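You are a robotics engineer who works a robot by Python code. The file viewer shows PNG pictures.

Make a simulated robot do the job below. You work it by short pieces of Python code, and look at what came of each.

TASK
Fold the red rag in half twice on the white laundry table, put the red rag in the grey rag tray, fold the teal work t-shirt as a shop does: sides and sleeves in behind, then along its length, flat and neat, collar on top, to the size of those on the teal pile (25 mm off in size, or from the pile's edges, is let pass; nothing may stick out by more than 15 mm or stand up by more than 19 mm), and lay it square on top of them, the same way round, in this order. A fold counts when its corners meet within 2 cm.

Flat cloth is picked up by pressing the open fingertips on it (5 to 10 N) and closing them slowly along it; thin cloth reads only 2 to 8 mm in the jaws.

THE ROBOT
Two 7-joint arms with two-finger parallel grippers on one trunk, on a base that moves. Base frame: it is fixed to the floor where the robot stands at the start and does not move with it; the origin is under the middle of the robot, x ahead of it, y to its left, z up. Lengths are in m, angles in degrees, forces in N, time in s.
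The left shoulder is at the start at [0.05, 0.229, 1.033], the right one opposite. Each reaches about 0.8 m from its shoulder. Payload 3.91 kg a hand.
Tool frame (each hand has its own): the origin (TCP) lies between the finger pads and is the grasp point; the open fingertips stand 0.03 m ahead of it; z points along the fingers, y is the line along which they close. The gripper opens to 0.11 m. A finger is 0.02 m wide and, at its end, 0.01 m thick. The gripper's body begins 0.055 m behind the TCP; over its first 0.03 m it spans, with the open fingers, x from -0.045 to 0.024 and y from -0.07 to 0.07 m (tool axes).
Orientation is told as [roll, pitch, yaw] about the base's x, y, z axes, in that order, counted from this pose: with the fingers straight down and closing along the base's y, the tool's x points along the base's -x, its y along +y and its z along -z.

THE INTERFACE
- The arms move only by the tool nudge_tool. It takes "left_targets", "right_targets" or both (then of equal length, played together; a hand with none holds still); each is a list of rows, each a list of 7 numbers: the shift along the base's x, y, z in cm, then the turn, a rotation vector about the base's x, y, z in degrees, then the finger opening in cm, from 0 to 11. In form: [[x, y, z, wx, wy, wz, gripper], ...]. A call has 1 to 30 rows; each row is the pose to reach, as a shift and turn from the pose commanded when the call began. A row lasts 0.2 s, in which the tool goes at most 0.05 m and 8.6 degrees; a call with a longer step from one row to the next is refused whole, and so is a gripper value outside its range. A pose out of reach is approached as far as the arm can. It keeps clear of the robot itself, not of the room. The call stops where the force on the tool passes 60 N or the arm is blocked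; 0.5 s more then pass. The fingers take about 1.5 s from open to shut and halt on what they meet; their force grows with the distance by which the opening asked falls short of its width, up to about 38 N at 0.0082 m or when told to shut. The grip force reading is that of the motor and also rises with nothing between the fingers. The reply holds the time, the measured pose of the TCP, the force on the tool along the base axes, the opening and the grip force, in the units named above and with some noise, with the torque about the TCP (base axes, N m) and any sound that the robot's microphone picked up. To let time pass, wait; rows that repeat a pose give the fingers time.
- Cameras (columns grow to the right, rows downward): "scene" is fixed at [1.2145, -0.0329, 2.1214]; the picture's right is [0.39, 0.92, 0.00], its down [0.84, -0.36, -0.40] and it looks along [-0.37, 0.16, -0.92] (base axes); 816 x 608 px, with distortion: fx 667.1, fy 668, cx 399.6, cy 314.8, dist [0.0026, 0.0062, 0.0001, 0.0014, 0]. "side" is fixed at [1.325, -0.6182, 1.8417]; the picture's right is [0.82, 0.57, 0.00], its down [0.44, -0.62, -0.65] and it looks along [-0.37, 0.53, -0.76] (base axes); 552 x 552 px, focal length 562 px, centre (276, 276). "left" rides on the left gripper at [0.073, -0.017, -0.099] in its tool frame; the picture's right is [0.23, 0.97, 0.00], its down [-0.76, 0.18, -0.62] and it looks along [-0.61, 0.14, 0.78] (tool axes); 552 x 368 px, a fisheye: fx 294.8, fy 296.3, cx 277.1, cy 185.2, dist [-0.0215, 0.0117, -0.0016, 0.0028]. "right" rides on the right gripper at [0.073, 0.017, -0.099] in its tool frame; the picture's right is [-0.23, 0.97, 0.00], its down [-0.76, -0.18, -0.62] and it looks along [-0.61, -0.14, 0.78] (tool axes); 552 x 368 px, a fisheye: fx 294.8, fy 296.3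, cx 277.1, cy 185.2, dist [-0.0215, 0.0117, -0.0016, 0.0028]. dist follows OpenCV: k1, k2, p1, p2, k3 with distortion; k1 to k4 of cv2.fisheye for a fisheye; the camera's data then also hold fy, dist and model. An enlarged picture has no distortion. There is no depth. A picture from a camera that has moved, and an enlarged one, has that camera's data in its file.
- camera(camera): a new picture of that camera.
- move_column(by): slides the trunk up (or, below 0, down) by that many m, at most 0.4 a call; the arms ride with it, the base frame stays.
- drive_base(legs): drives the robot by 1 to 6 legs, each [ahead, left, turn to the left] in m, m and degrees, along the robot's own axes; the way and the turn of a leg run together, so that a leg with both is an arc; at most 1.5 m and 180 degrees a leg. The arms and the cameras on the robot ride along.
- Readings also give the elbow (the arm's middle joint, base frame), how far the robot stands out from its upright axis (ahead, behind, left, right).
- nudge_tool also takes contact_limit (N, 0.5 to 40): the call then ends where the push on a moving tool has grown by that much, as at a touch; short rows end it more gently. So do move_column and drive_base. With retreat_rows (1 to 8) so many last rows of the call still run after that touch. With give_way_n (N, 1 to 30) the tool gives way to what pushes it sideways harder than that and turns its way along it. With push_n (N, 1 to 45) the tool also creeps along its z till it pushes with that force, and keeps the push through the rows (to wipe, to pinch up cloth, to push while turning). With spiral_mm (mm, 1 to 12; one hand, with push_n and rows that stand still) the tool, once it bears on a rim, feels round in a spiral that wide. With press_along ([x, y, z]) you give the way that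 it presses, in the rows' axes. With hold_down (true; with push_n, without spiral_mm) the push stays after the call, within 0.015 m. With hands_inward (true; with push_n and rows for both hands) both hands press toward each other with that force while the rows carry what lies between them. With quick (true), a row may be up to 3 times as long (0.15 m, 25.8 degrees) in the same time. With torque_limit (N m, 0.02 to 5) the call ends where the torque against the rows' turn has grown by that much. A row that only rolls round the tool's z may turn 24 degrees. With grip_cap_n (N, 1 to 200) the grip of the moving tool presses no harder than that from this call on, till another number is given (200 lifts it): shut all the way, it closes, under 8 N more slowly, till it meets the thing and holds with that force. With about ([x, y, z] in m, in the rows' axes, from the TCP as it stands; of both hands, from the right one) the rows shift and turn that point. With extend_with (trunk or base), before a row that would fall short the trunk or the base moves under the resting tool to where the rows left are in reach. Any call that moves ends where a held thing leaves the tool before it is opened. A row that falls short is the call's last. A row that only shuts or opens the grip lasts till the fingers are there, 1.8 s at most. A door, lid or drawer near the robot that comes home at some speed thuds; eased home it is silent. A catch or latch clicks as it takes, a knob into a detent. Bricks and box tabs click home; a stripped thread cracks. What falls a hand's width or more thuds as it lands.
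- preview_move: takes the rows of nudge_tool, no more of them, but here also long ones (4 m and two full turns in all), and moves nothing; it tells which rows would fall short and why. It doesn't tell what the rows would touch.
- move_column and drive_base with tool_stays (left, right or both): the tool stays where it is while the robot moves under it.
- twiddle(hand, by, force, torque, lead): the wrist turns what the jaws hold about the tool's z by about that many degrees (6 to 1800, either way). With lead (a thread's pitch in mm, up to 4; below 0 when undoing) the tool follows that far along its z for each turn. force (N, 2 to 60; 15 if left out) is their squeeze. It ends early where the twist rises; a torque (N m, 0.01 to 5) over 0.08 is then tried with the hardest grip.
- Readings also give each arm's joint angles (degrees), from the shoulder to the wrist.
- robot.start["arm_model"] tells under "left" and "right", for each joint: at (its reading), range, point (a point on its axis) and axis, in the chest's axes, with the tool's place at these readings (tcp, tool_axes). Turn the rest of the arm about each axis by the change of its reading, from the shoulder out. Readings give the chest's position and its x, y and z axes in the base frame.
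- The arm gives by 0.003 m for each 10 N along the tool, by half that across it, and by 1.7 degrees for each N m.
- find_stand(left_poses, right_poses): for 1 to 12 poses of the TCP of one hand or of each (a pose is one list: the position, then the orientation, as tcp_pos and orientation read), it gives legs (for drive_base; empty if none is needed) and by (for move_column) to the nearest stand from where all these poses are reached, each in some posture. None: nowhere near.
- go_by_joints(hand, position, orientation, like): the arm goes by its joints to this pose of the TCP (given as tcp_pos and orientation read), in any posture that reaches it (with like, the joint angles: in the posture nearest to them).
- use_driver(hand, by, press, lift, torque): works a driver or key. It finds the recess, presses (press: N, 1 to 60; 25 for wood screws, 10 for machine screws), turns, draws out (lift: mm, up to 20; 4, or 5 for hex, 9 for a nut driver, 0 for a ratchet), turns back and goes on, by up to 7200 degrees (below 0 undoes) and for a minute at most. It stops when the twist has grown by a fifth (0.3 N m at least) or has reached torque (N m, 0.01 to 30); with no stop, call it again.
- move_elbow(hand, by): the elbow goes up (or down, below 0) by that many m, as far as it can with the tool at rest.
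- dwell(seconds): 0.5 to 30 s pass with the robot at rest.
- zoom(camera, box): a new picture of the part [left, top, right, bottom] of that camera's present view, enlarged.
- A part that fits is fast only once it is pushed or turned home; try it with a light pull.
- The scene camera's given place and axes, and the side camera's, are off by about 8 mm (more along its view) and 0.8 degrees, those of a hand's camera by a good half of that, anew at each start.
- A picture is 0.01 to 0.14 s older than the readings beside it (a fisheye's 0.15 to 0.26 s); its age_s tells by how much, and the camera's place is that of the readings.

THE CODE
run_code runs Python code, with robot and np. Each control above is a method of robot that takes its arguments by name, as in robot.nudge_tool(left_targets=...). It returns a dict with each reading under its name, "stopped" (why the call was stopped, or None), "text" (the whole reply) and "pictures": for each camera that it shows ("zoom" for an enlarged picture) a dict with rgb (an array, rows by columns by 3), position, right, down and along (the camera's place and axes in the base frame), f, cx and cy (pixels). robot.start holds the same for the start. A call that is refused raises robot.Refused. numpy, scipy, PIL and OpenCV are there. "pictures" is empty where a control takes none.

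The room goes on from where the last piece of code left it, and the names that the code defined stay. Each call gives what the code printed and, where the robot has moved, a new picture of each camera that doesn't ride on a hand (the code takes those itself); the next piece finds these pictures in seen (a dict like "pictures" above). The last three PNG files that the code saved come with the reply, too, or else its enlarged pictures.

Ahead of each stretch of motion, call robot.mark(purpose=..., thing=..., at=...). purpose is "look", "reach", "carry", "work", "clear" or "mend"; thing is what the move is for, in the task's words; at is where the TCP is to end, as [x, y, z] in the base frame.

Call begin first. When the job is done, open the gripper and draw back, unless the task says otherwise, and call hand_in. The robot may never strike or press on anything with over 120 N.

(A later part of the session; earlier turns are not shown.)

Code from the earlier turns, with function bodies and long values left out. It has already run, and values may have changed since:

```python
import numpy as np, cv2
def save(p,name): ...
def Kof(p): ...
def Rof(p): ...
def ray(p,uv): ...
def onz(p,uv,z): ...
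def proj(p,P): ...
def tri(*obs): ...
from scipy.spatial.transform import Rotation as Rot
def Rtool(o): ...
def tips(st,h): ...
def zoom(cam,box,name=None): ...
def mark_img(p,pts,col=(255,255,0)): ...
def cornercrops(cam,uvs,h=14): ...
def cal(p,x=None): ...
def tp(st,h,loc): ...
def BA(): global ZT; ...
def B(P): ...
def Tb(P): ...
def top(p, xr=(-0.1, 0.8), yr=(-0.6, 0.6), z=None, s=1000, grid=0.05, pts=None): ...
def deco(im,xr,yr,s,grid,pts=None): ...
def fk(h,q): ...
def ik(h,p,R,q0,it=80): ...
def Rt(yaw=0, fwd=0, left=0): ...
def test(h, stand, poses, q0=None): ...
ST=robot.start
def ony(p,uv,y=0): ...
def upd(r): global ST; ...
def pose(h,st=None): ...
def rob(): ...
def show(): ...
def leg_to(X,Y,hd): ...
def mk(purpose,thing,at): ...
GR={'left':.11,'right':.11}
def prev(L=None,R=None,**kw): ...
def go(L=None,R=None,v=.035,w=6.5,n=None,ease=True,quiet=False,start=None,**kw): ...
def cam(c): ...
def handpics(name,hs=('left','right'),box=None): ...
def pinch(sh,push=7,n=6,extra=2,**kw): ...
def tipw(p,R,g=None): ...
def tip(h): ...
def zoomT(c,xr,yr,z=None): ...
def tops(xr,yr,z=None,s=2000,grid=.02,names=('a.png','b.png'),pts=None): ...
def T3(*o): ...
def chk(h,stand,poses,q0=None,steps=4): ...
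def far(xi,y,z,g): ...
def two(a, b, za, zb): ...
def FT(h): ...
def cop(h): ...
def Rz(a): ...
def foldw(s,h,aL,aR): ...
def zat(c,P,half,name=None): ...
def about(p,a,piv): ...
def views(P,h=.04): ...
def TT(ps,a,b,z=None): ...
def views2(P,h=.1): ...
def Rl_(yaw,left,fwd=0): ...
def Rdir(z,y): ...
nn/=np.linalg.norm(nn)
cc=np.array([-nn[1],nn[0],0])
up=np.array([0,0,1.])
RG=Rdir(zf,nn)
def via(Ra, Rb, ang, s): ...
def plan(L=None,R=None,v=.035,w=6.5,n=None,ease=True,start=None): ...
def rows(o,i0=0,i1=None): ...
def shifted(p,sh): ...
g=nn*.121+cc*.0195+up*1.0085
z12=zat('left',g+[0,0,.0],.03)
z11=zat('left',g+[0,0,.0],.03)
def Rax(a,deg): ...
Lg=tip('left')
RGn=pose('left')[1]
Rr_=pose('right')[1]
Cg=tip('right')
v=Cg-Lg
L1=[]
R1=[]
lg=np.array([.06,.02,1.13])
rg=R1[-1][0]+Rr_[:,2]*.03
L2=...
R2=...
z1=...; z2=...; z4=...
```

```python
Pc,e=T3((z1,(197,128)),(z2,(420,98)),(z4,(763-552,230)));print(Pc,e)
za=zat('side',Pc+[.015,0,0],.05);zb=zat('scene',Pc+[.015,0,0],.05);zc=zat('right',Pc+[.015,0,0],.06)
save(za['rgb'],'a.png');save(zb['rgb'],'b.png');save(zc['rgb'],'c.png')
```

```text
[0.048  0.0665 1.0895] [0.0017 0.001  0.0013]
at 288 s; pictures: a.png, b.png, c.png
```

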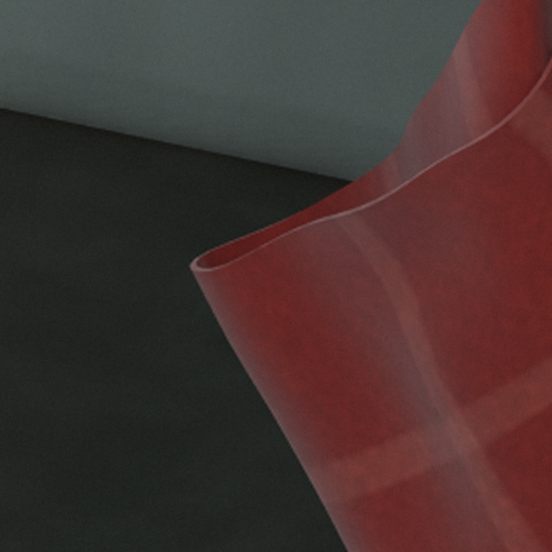

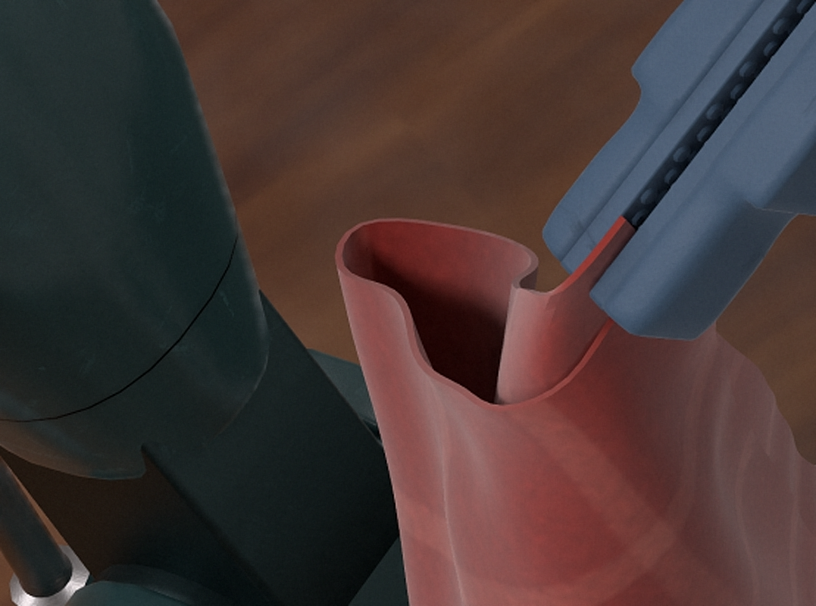

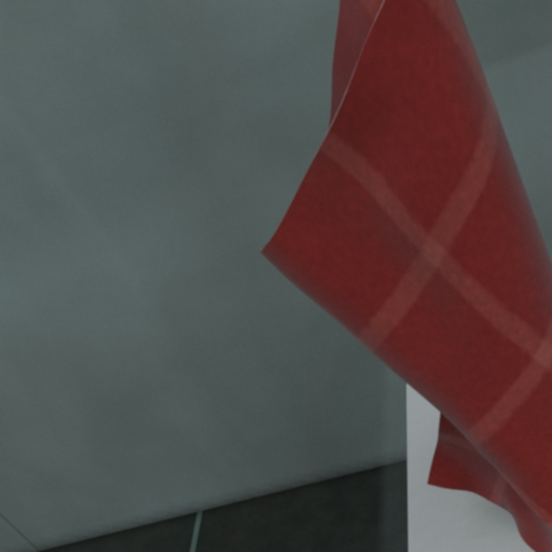

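```python
c0,e=T3((za,(193,265)),(zc,(262,250)),(zb,(345,235)));print(c0,e)
c1,e=T3((za,(322,490)),(zc,(365,343)));print(c1,e,(c1-c0)/np.linalg.norm(c1-c0))
c2,e=T3((za,(340,217)),(zc,(326,143)));print(c2,e,(c2-c0)/np.linalg.norm(c2-c0))
tl=tip('left');RLn=pose('left')[1]
for a in (40,50,60):
  for tl2 in (np.array([.27,.08,1.17]),):
    cn=tl2+Rz(a)@(c0-tl);zf=Rz(a)@np.array([1,-.05,-.12]);Rr2=Rdir(zf,Rz(a)@np.array([0,-1,0]))
    print(a,cn.round(3),Rr2[:,0].round(2),chk('left',rob(),[tipw(tl2,Rz(a)@RLn)[:2]])[:3],chk('right',rob(),[tipw(cn,Rr2)[:2]])[:3])
```

```text
[0.0474 0.0654 1.0905] [0.0014 0.0008 0.0006]
[0.0739 0.0502 1.0585] [0.0016 0.0016] [ 0.599  -0.3436 -0.7233]
[0.0854 0.0493 1.1203] [0.0003 0.0003] [ 0.7465 -0.3163  0.5854]
40 [0.216 0.03  1.096] [0.09 0.08 0.99] (np.float64(0.0002243922323560422), np.float64(4.428485817045981), array([ 115.5265,   25.8211, -109.0334,   89.3351,  122.9104,  -32.0238,  167.5715])) (np.float64(5.340806589435099e-05), np.float64(7.5098776884931056), array([ 113.4201,   39.419 , -138.0048,  136.4901,  -16.8063,  -70.4617,  -55.3864]))
50 [0.226 0.021 1.096] [0.08 0.09 0.99] (np.float64(3.6887491939408433e-05), np.float64(3.5029684966834793), array([ 134.6779,   15.4556, -133.728 ,   94.9144,  145.0008,  -13.7542,  168.497 ])) (np.float64(0.00010664692225618952), np.float64(11.034019566541218), array([ 102.6433,   56.7764, -125.4398,  132.966 ,  -25.5755,  -45.5733,  -65.0216]))
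60 [0.237 0.014 1.096] [0.06 0.1  0.99] (np.float64(0.0042038117146975555), np.float64(3.0), array([ 143.7886,    5.6472, -144.    ,   98.3947,  161.    ,   -4.8885,  169.    ])) (np.float64(8.89872893114585e-06), np.float64(17.71731335615209), array([ 67.226 ,  66.404 , -83.5465, 126.2827, -12.9902, -18.0361, -91.1424]))
at 288 s; pictures: none, as the robot has not moved
```

```python
a=32;tl2=np.array([.31,.07,1.17]);cn=tl2+Rz(a)@(c0-tl)
zf=Rz(a+6)@np.array([1,0,-.15]);zf/=np.linalg.norm(zf);Rr2=Rdir(zf,Rz(a+6)@np.array([0,-1,0]))
L=[tipw((tl+tl2)/2,Rz(a/2)@RLn,0),tipw(tl2,Rz(a)@RLn,0)]
R=[tipw([.17,-.08,1.095],Rz(-25)@pose('right')[1],.04),tipw(cn-zf*.04,Rr2,.04)]
r=prev(L,R,v=.025)
if 'every row' in r['text']:
    mk('mend','red rag',R[-1][0])
    go(L,R,v=.025)
    z1,z2,z5,z4=views2(cn,.07)
print(cn)
```

```text
10 rows; every row is in reach
t 292.0 stopped None robot [-0.283 -0.012 15.05   1.214]
  left [0.2971 0.0904 1.1885] z [ 0.42 -0.67 -0.62] y [-0.84 -0.54  0.  ] w 0.002 F [-0.2  0.2 -0.8] gf 37.9 elb [-0.03  0.38  1.26] [ 98  20 -86  72 115 -50 154]
  right [ 0.1952 -0.0136  1.1063] z [ 0.78  0.61 -0.15] y [ 0.62 -0.79  0.  ] w 0.0393 F [-0.1  0.8 -0.8] gf 0.1 elb [-0.11 -0.25  0.91] [   6   10  -12  139 -164   60    1]
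[0.2496 0.0277 1.0959]
at 294 s; pictures: scene, side, a.png, b.png, c.png
```

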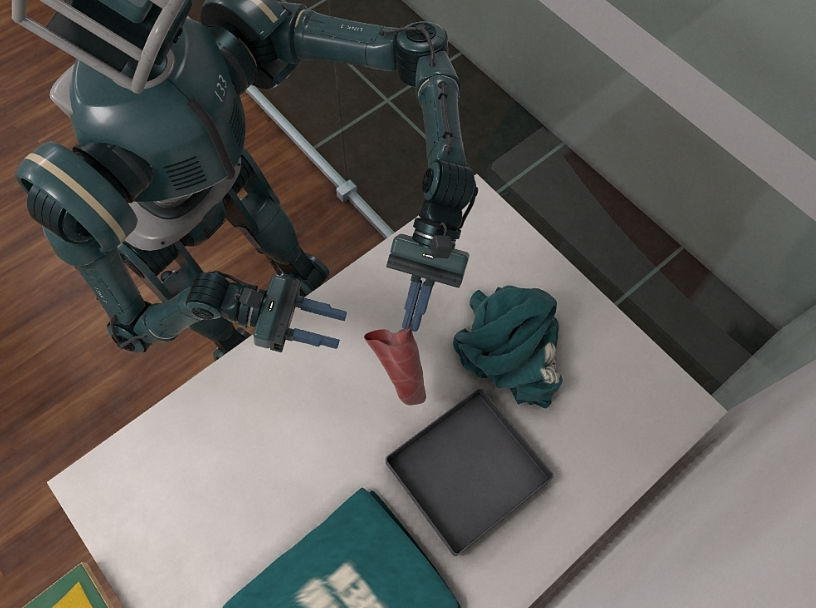

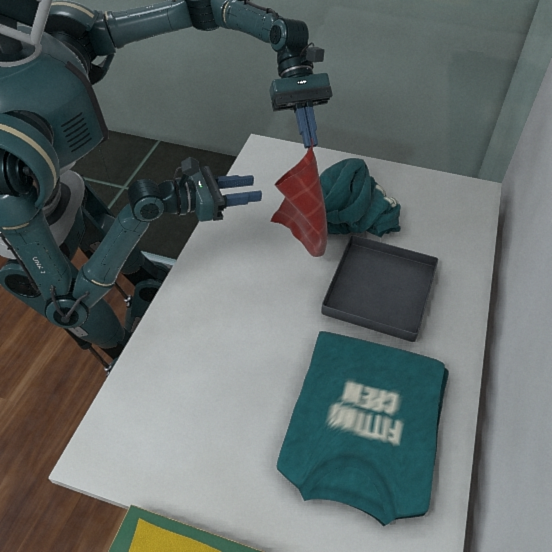

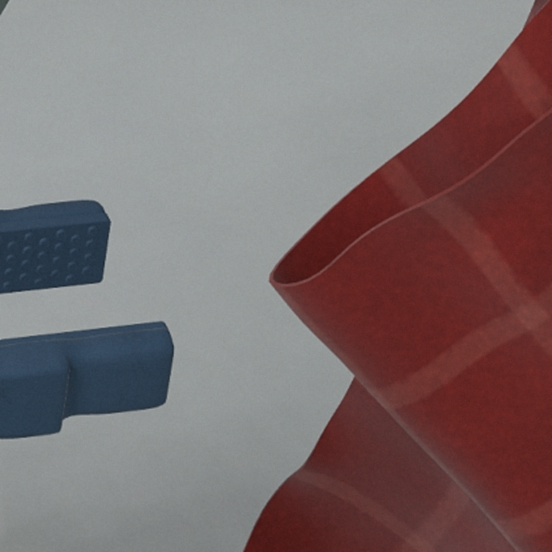

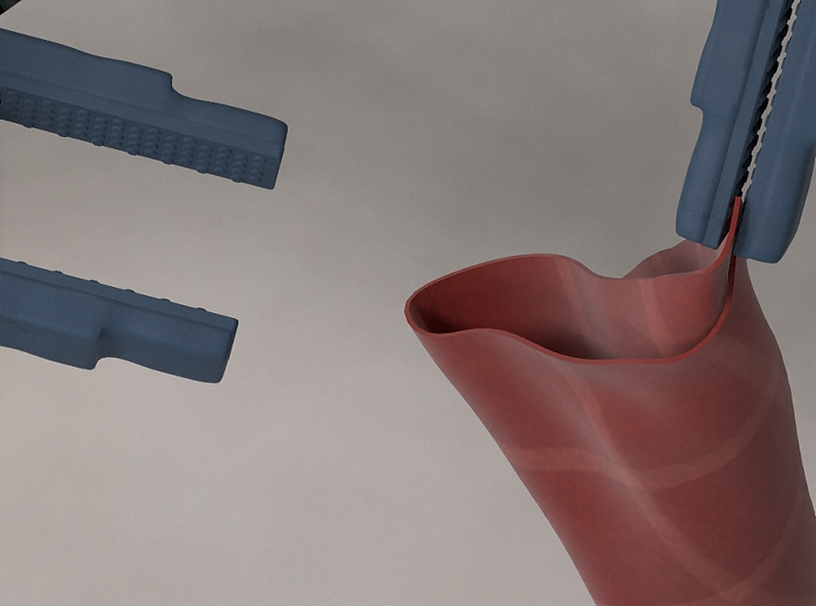

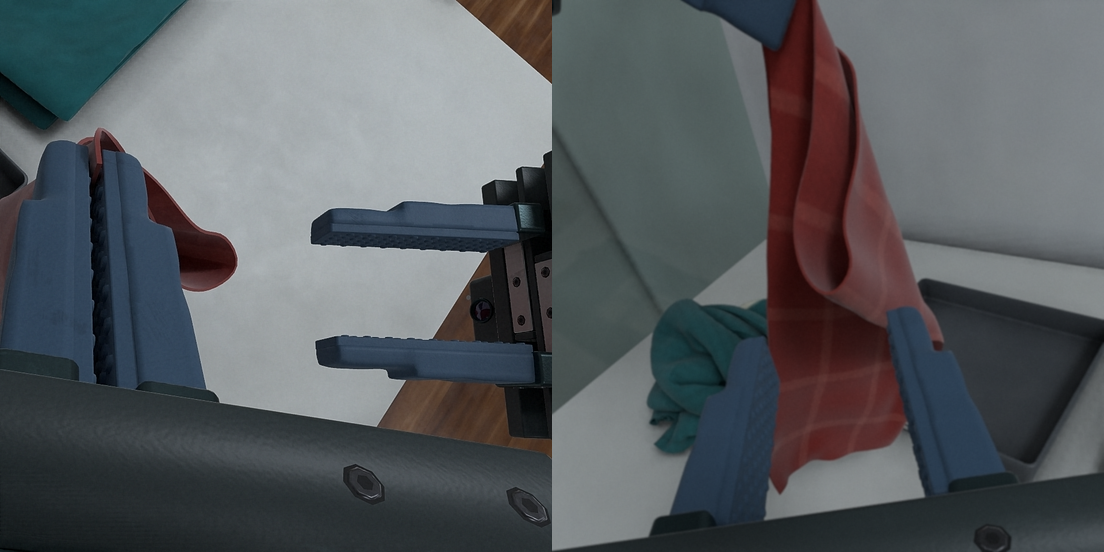

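```python
c0,e=T3((z1,(270,280)),(z2,(406,311)),(z5,(237,256)),(z4,(830-552,292)));print(c0,e)
zf=Rz(a+3)@np.array([1,0,-.2]);zf/=np.linalg.norm(zf);Rr2=Rdir(zf,Rz(a+3)@np.array([0,-1,0]))
g=c0+zf*.017+Rr2[:,1]*.000
mk('mend','red rag',g)
go(None,[tipw(c0-zf*.008,Rr2,.036),tipw(g,Rr2,.032)],v=.015,quiet=True)
go(None,[tipw(g,Rr2,0)],n=4)
z1,z2,z5,z4=views2(cn+[.02,0,0],.07)
```

```text
[0.2521 0.0241 1.0993] [0.0029 0.001  0.0028 0.0011]
t 296.6 stopped None robot [-0.283 -0.012 15.05   1.213]
  left [0.2971 0.0903 1.1884] z [ 0.42 -0.67 -0.62] y [-0.84 -0.54  0.  ] w 0.002 F [-0.1  0.  -0.6] gf 37.6 elb [-0.03  0.38  1.26] [ 98  20 -86  72 115 -51 154]
  right [ 0.2009 -0.0123  1.1067] z [ 0.79  0.59 -0.16] y [ 0.6 -0.8  0. ] w 0.0264 F [-0.1  0.8 -0.5] gf 0.1 elb [-0.13 -0.19  0.91] [   5   -4   -6  138 -164   65  -13]
at 297 s; pictures: scene, side, a.png, b.png, c.png
```

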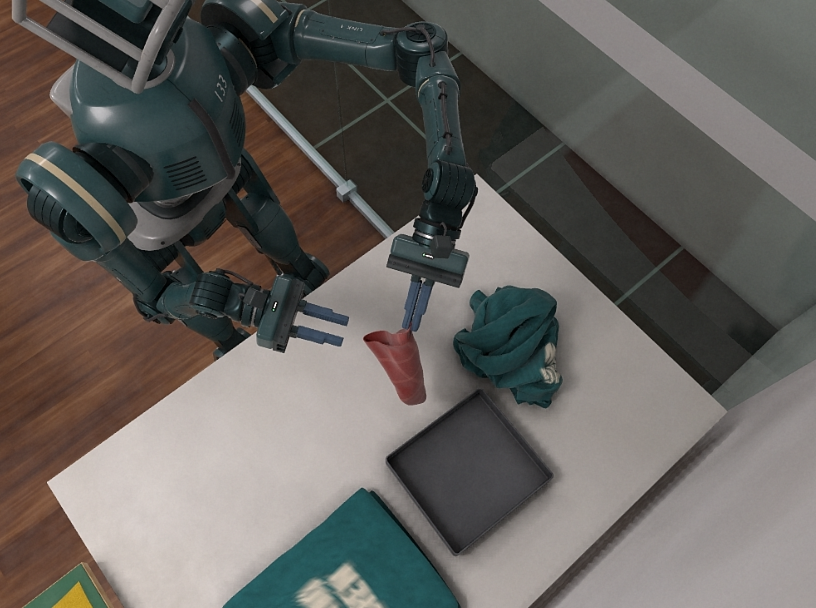

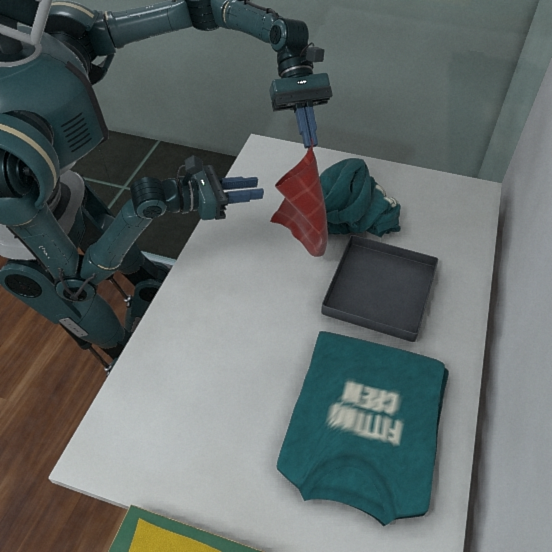

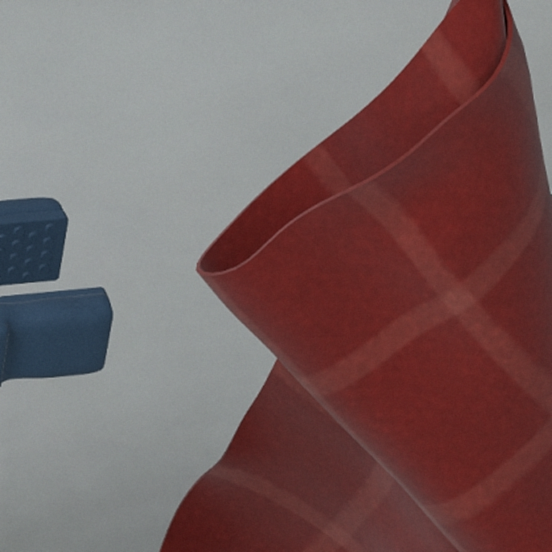

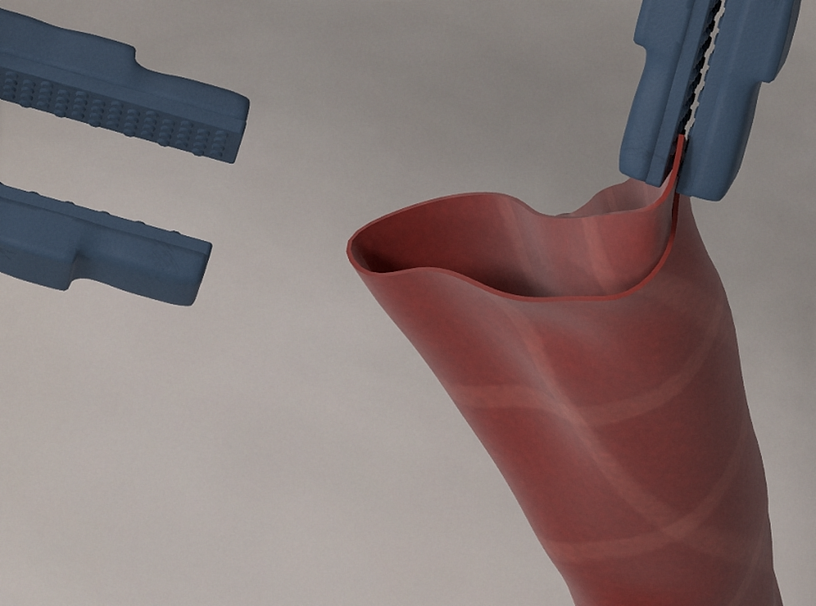

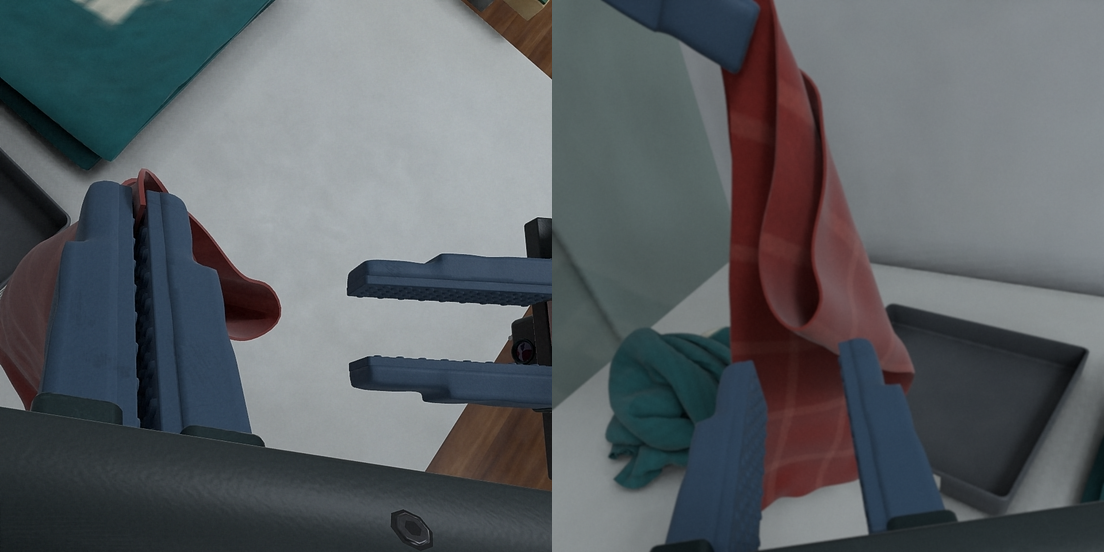

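```python
print(ST['text']);print(GR)
r=prev(None,[tipw(g,Rr2,.032)])
```

```text
time: 296.6
left_tcp_pos: [0.8517, 0.1655, 1.1884]
left_orientation: [0.2, 52.0, 139.6]
left_ft_force: [-0.1, 0.0, -0.6]
left_wrist_torque: [-0.01, -0.04, -0.03]
left_width: 0.002
left_gripper_force: 37.6
left_joint angles: [98.1, 19.6, -85.6, 71.8, 115.2, -50.6, 154.5]
left_elbow: [0.4543, 0.3501, 1.2569]
right_tcp_pos: [0.7898, 0.0392, 1.1067]
right_orientation: [1.0, 80.7, -125.0]
right_ft_force: [-0.3, 0.7, -0.5]
right_wrist_torque: [0.2, -0.1, -0.11]
right_width: 0.0264
right_gripper_force: 0.1
right_joint angles: [5.4, -3.6, -6.4, 138.1, -163.8, 65.1, -12.6]
right_elbow: [0.5221, -0.224, 0.9071]
right hand out of reach, approached as far as the arm can: row 1 (row 1: the arm would meet the robot's body; short by 0.008 m and 0.0 degrees)
right joints allow a turn about the tool's z of: [0.0, -160.0]
trunk travel left (down, up): [-0.433, 0.07]
robot x, y, heading: [0.3267, -0.1021, 32.1]
stands out: [0.63, 0.3, 0.38, 0.3]
chest position: [0.3278, -0.1003, 1.2134]
chest axes: [[0.8481, 0.5298, 0.0], [-0.5298, 0.8481, 0.0], [0.0, 0.0, 1.0]]
{'left': 0.0, 'right': 0.0}
3 rows; right hand would fall short: row 1, 2, 3 (row 1: the arm would meet the robot's body; short by 0.016 m and 1.0 degrees; another posture of the arm reaches the last pose; with extend_with the robot looks for a place from which the rows are in reach)
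at 297 s; pictures: scene, side
```

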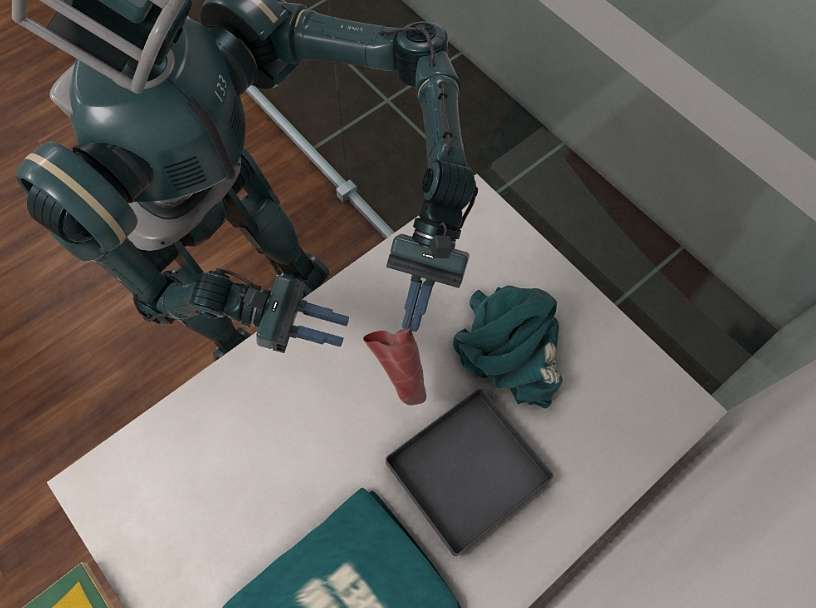

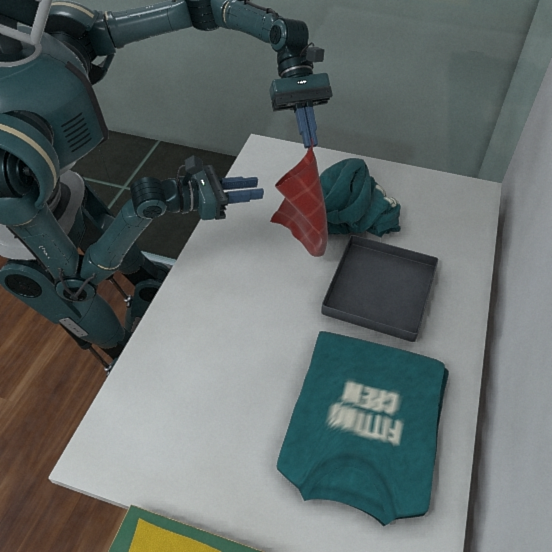

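```python
def go(L=None,R=None,v=.035,w=6.5,n=None,ease=True,quiet=False,start=None,check=True,**kw):
    o=plan(L,R,v,w,n,ease,start);N=len(next(iter(o.values())))-1
    if check:
        idx=np.unique(np.r_[0,np.linspace(0,N,min(N,30)+1).round().astype(int)])
        r=robot.preview_move(**{h+'_targets':rows(x[idx]) for h,x in o.items()})
        if 'every row' not in r['text']: raise RuntimeError('not moved: '+r['text'])
    cuts=np.linspace(0,N,int(np.ceil(N/30))+1).round().astype(int)
    for a,b in zip(cuts[:-1],cuts[1:]):
        r=upd(robot.nudge_tool(**{h+'_targets':rows(x,a,b) for h,x in o.items()},**kw))
        for h,x in o.items(): GR[h]=float(x[b,6])
        if 'out of reach' in r['text']:
            show();raise RuntimeError([l for l in r['text'].split('\n') if 'out of reach' in l])
        if r['stopped']: break
    if not quiet or r['stopped']: show()
    return r
GR['right']=.0264
c0,e=T3((z1,(197,267)),(z2,(347,252)),(z5,(280,312)),(z4,(800-552,336)));print(c0,e)
tr=tip('right');Rr_=pose('right')[1]
goal=tr-Rr_[:,2]*.016
d=goal-c0;print(d)
tl=tip('left');RLn=pose('left')[1]
lat=d-Rr_[:,2]*(d@Rr_[:,2])
mk('mend','red rag',tl+d)
go([tipw(tl+lat+(d-lat)*.35,RLn,0),tipw(tl+d,RLn,0)],None,v=.008)
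z1,z2,z5,z4=views2(goal+[.02,0,0],.06)
```

```text
[0.2511 0.025  1.0952] [0.0016 0.0005 0.0019 0.0021]
[-0.0391 -0.029   0.0092]
t 298.8 stopped None robot [-0.283 -0.012 15.05   1.213]
  left [0.2585 0.0613 1.1977] z [ 0.42 -0.67 -0.61] y [-0.84 -0.54  0.  ] w 0.002 F [ 0.1 -0.  -0.9] gf 38.1 elb [-0.04  0.39  1.27] [101  22 -88  83 111 -47 166]
  right [ 0.2008 -0.0123  1.1066] z [ 0.79  0.59 -0.16] y [ 0.6 -0.8  0. ] w 0.0264 F [-0.5  0.7 -0.7] gf 0.0 elb [-0.13 -0.19  0.91] [   5   -4   -6  138 -164   65  -13]
at 300 s; pictures: scene, side, a.png, b.png, c.png
```

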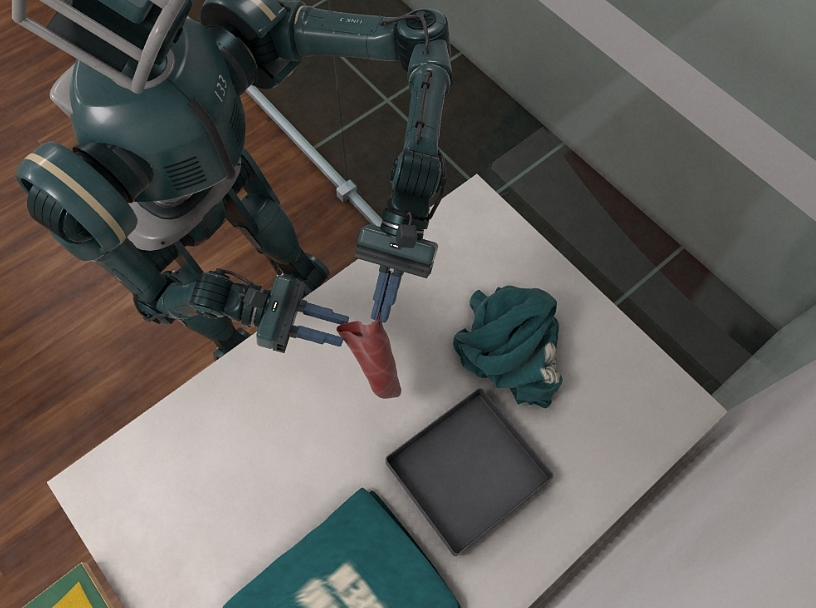

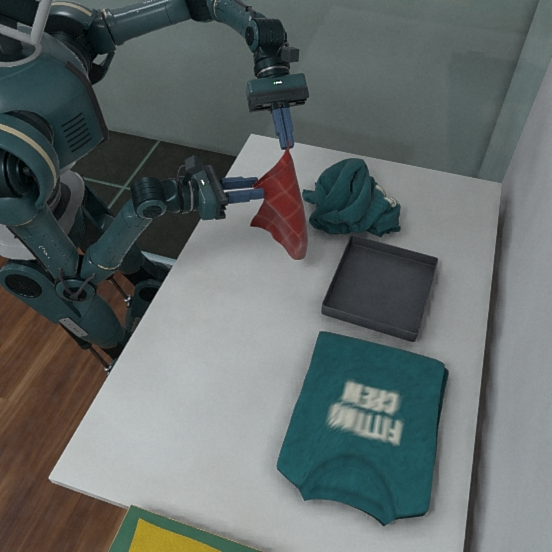

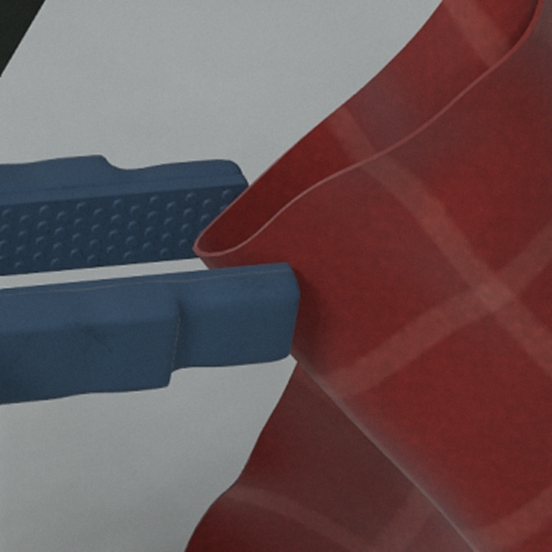

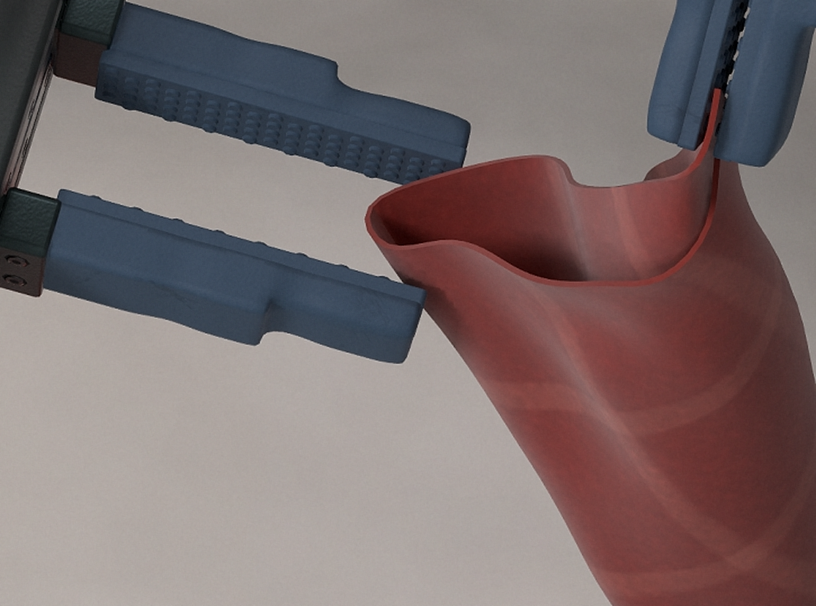

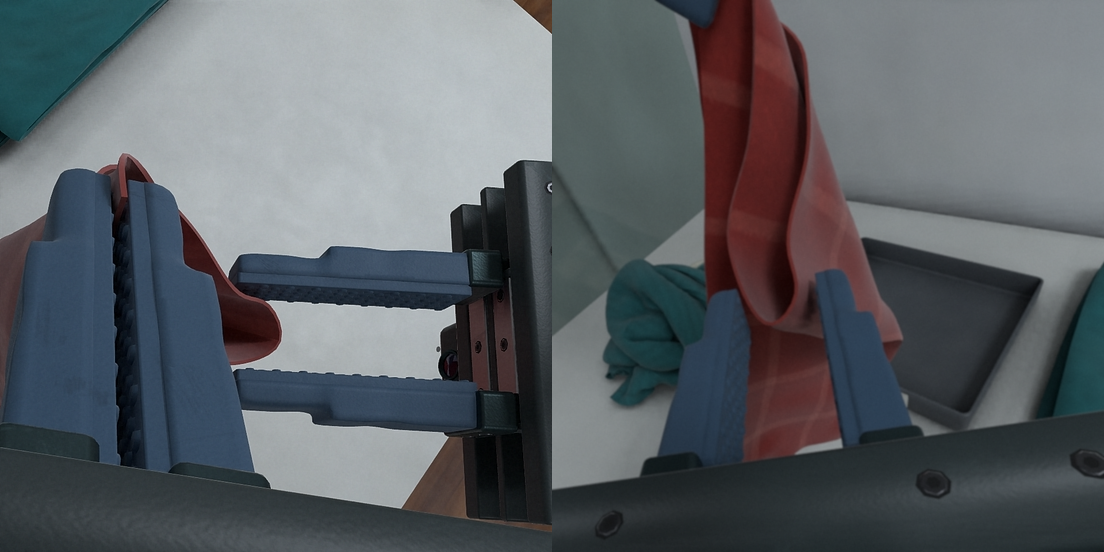

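```python
mk('mend','red rag',tr)
go(None,[tipw(tr+[0,-.0015,0],Rr_,0)],n=3)
tl=tip('left');RLn=pose('left')[1];tr=tip('right')
L=[tipw([.235,.05,1.16],Rz(20)@Rt(90,0,-57),0),tipw([.19,.04,1.145],Rz(8)@Rt(90,0,-63),0),tipw([.15,.035,1.13],Rt(90,0,-68),0)]
R=[tipw([.195,-.03,1.105],Rdir([.55,.72,-.4],[.8,-.6,0]),0),tipw([.17,-.06,1.12],Rdir([.22,.75,-.62],[.96,-.28,0]),0),tipw([.15,-.076,1.13],Rt(-90,0,42),0)]
print([np.linalg.norm((l[0]+l[1][:,2]*.03)-(r_[0]+r_[1][:,2]*.03)).round(3) for l,r_ in zip(L,R)],np.linalg.norm(tl-tr))
mk('mend','red rag',L[-1][0])
go(L,R,v=.025)
z1,z2,z5,z4=views2([.15,-.02,1.0],.17)
```

```text
t 301.1 stopped None robot [-0.283 -0.012 15.05   1.213]
  left [0.2586 0.0614 1.1974] z [ 0.42 -0.67 -0.61] y [-0.84 -0.54  0.  ] w 0.002 F [ 0.   0.  -0.7] gf 38.4 elb [-0.04  0.39  1.27] [101  22 -88  83 111 -47 166]
  right [ 0.2012 -0.0135  1.107 ] z [ 0.79  0.59 -0.16] y [ 0.6 -0.8  0. ] w 0.0023 F [-0.2  0.8 -0.6] gf 33.5 elb [-0.13 -0.19  0.91] [   5   -3   -6  138 -164   65  -13]
[np.float64(0.105), np.float64(0.105), np.float64(0.111)] 0.09707746901903844
t 304.2 stopped None robot [-0.283 -0.012 15.05   1.212]
  left [0.1497 0.0635 1.1417] z [-0.   -0.93 -0.37] y [-1.  0.  0.] w 0.002 F [0.2 0.  0. ] gf 38.0 elb [-0.07  0.44  1.16] [ 77  32 -72  95 132 -55 123]
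  right [ 0.1506 -0.0962  1.1523] z [-0.    0.67 -0.75] y [ 1.  0. -0.] w 0.0023 F [-0.1  0.9 -0.3] gf 33.9 elb [ 0.04 -0.38  1.06] [ 43  44  -9 121 -84 102 -18]
at 306 s; pictures: scene, side, a.png, b.png, c.png
```

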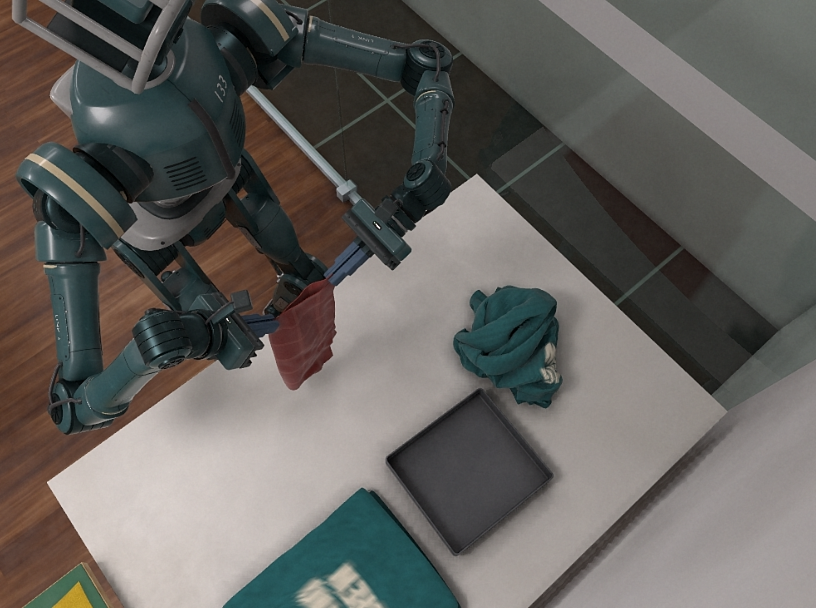

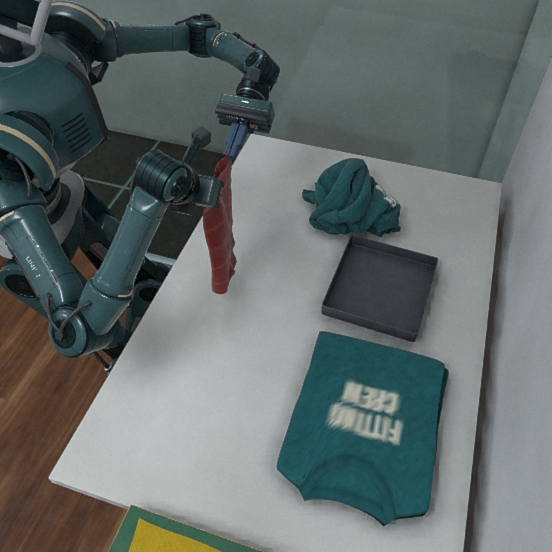

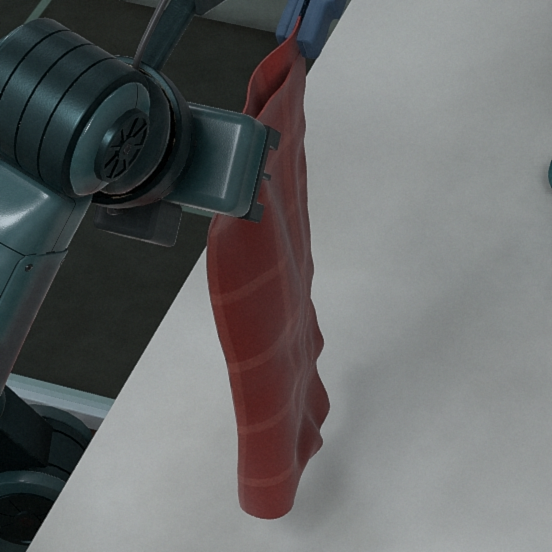

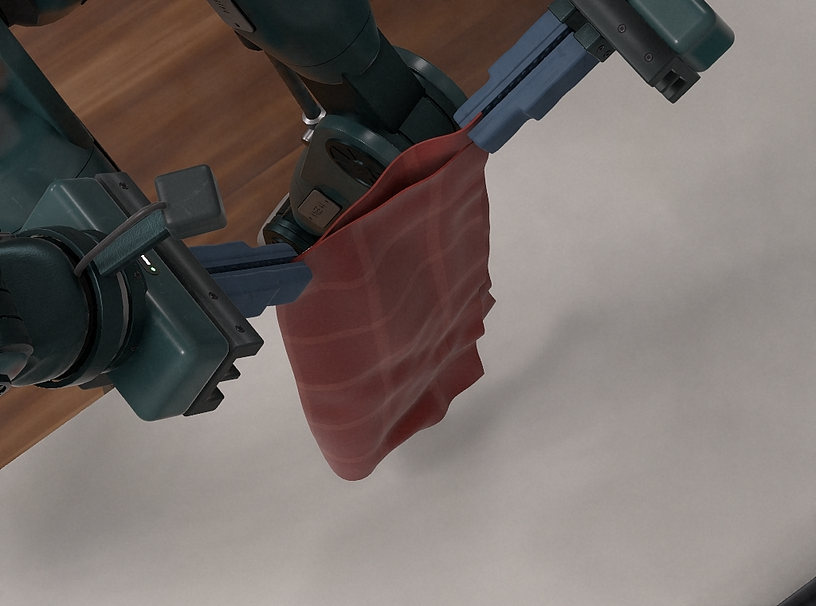

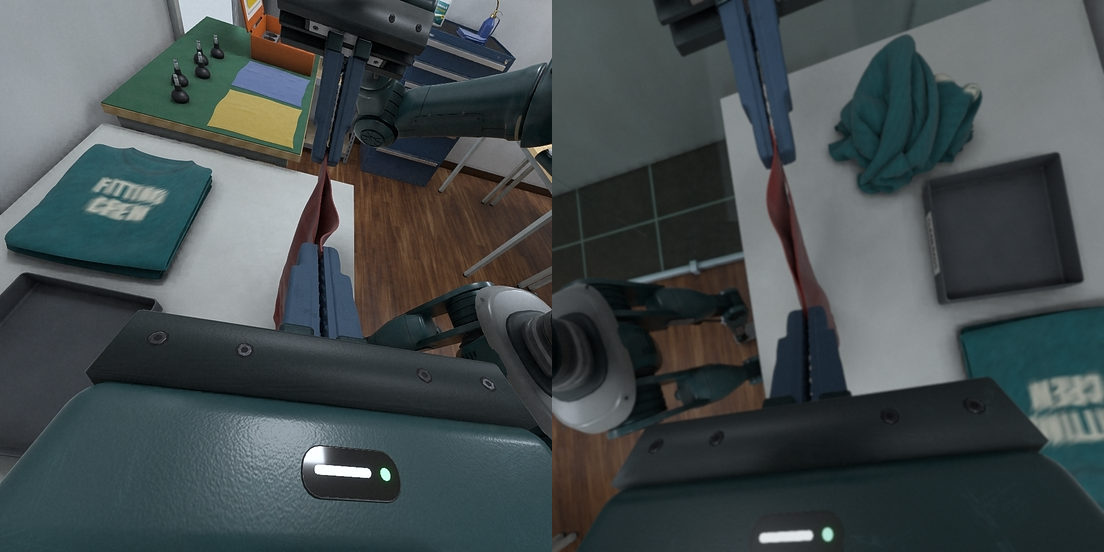

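```python
RLh=Rt(90,0,-68);RRh=Rt(-90,0,42)
pth=[(.10,1.105,0),(.075,1.082,0),(.088,1.058,-4),(.125,1.025,-8),(.175,.985,-8),(.212,.958,-2)]
L=[tipw([x,.036,z],Rax([0,-1,0],r_)@RLh,0) for x,z,r_ in pth]
R=[tipw([x,-.078,z],Rax([0,-1,0],r_)@RRh,0) for x,z,r_ in pth]
mk('work','red rag',L[-1][0])
go(L,R,v=.018)
ps=tops((0.0,0.30),(-0.2,0.16),s=2200)
z5=zat('left',[.13,-.02,.83],.12);z4=zat('right',[.13,-.02,.83],.12);save(np.hstack([z5['rgb'],z4['rgb']]),'c.png')
```

```text
t 309.9 stopped None robot [-0.283 -0.012 15.05   1.214]
  left [0.2125 0.0627 0.9692] z [-0.01 -0.92 -0.38] y [-1.   -0.    0.03] w 0.0017 F [ 0.1 -1.3 -0.4] gf 38.5 elb [-0.05  0.37  1.08] [ 62  18 -74  65 131 -61  98]
  right [ 0.2125 -0.098   0.9795] z [-0.02  0.67 -0.74] y [ 1.   -0.   -0.03] w 0.0023 F [-0.5  2.  -0.7] gf 33.2 elb [-0.01 -0.39  1.01] [ 25  43 -16 105 -96  86 -44]
at 310 s; pictures: scene, side, a.png, b.png, c.png
```

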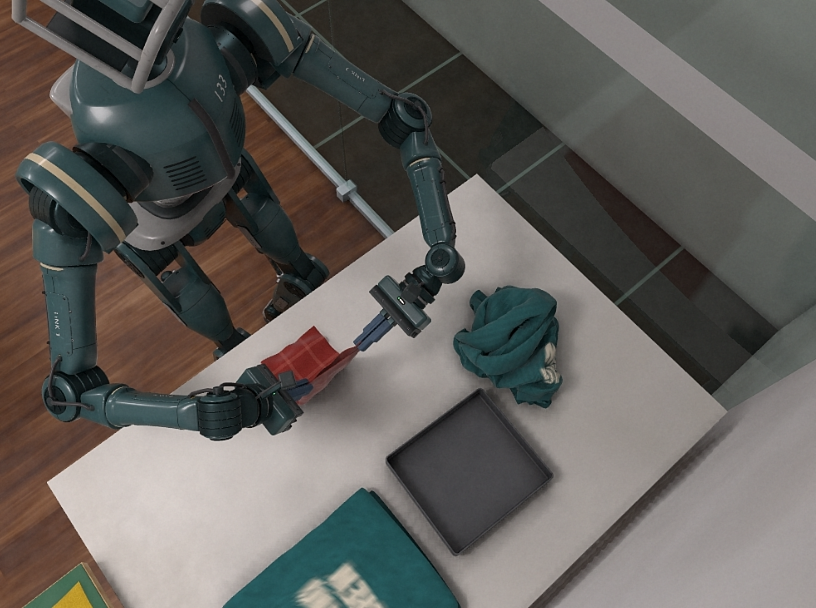

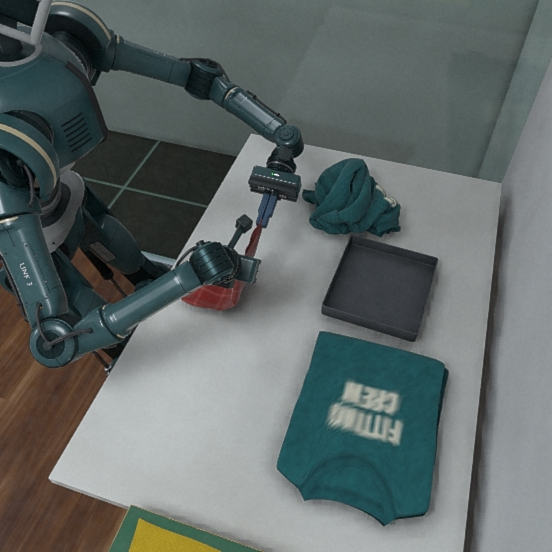

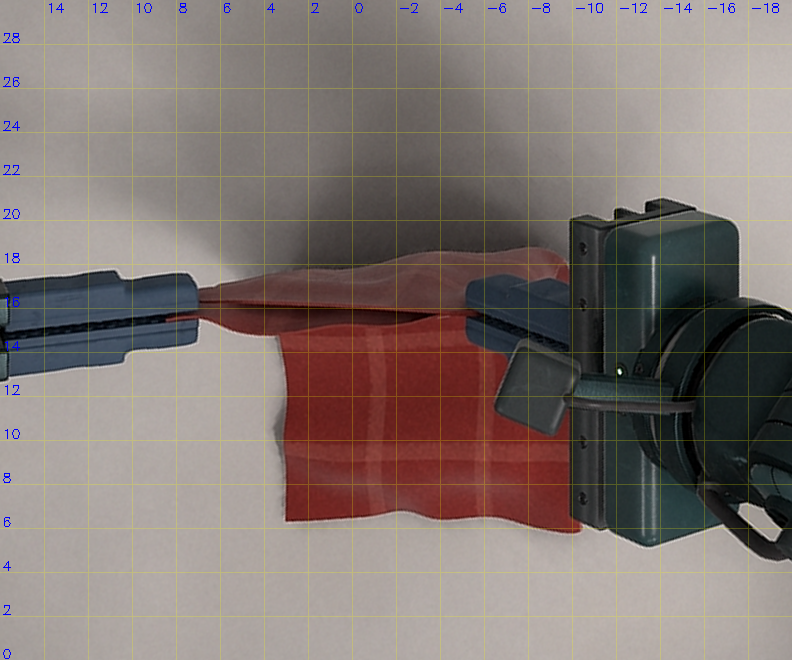

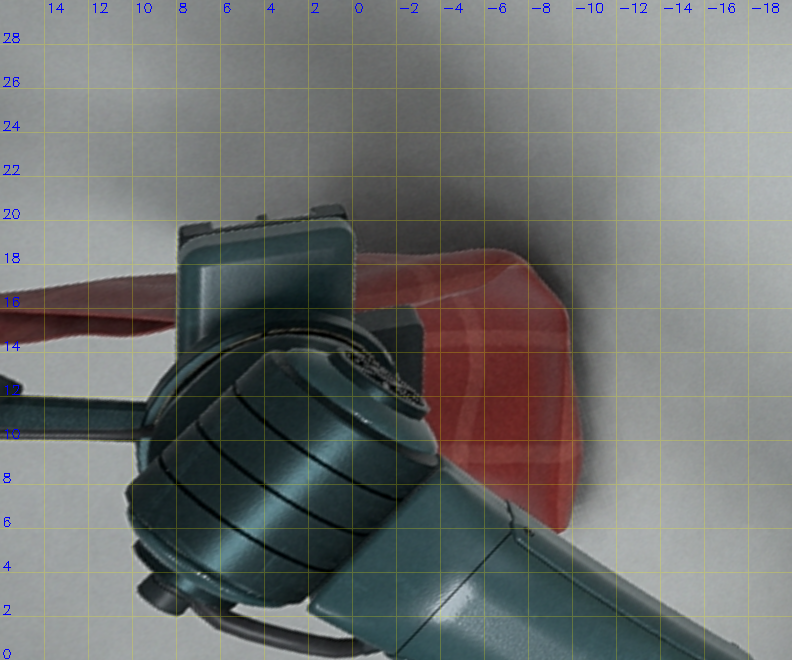

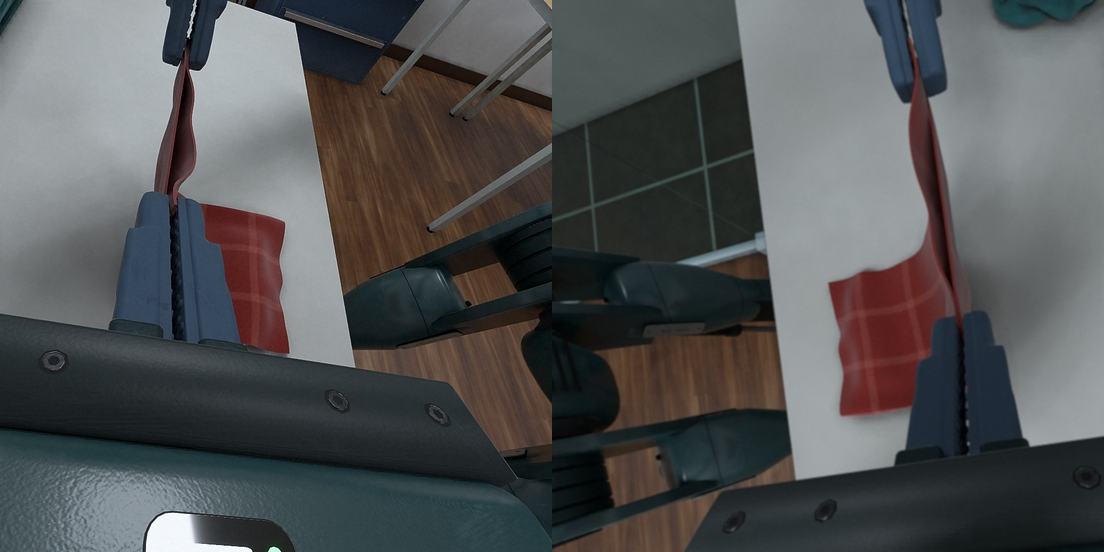

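```python
za=zat('scene',[.085,.02,.80],.04);zc=zat('right',[.085,.02,.80],.05);zd=zat('left',[.08,-.03,.80],.08)
save(za['rgb'],'a.png');save(zc['rgb'],'b.png');save(zd['rgb'],'c.png')
```

```text
at 310 s; pictures: a.png, b.png, c.png
```

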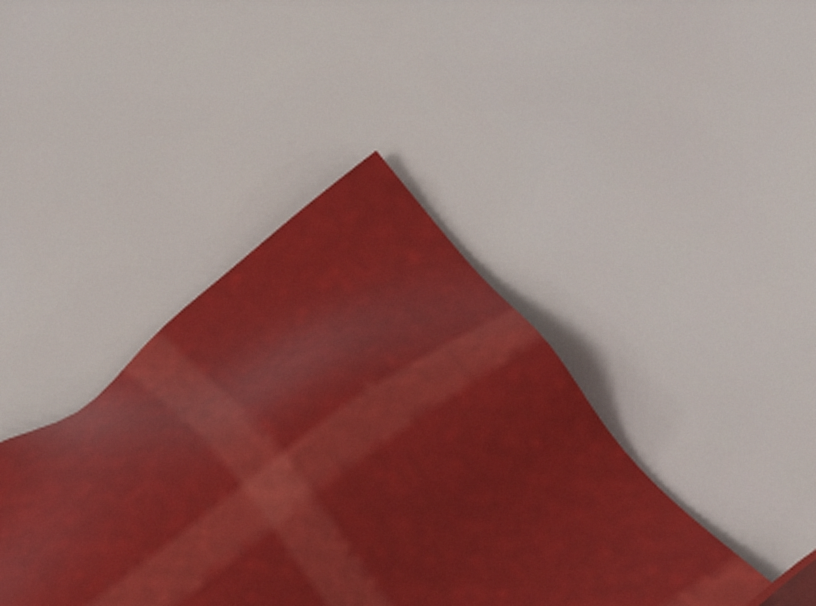

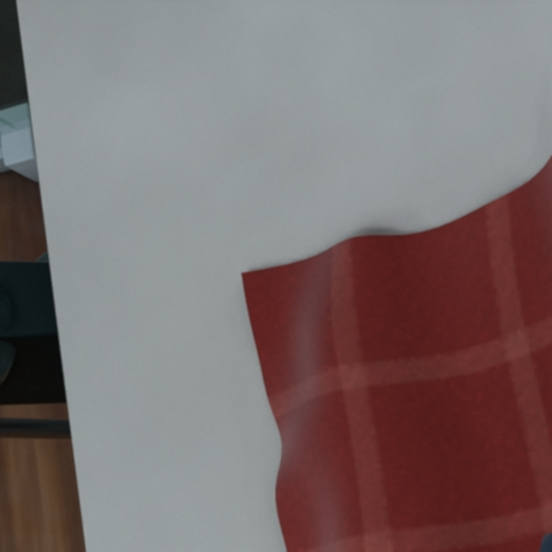

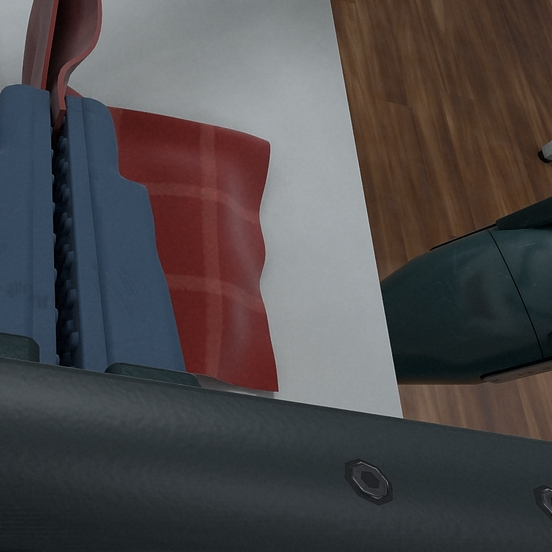

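```python
print('outer corner hanging',[T3((z2,(484,374)),(z1,u)) for u in ((324,343),(329,405),(322,443))])
print('other',[T3((z2,(495,300)),(z1,u)) for u in ((324,343),(313,270))])
print('edge',[T3((z2,(445,415)),(z1,u)) for u in ((329,405),(322,443))],T3((z2,(350,480)),(z1,(265,518))))
print('corner now',T3((za,(376,151)),(zc,(242,273)),(zd,(277,391))))
print('hump',T3((za,(528,322)),(zc,(345,239))))
print('line1 end',T3((za,(142,350)),(zc,(273,410)),(zd,(264,296))))
print('cross',T3((za,(272,480)),(zc,(350,378)),(zd,(213,285))))
```

```text
outer corner hanging [(array([ 0.1774, -0.0009,  0.9262]), array([0.0076, 0.0076])), (array([0.1629, 0.0114, 0.8533]), array([0.0019, 0.0019])), (array([0.1484, 0.0203, 0.8005]), array([0.0051, 0.0051]))]
other [(array([0.1443, 0.0413, 0.8817]), array([0.0075, 0.0075])), (array([0.16  , 0.0256, 0.9626]), array([0.0055, 0.0055]))]
edge [(array([ 0.1835, -0.0307,  0.9044]), array([0.0002, 0.0002])), (array([ 0.1706, -0.0239,  0.8563]), array([0.0026, 0.0026]))] (array([ 0.1614, -0.0931,  0.853 ]), array([0.0016, 0.0016]))
corner now (array([0.0659, 0.0303, 0.8023]), array([0.001 , 0.001 , 0.0002]))
hump (array([0.1035, 0.029 , 0.8113]), array([0.0017, 0.0017]))
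line1 end (array([ 0.0712, -0.0137,  0.8062]), array([0.0015, 0.0015, 0.0004]))
cross (array([ 0.0996, -0.0117,  0.8116]), array([0.0014, 0.001 , 0.0004]))
at 310 s; pictures: none, as the robot has not moved
```

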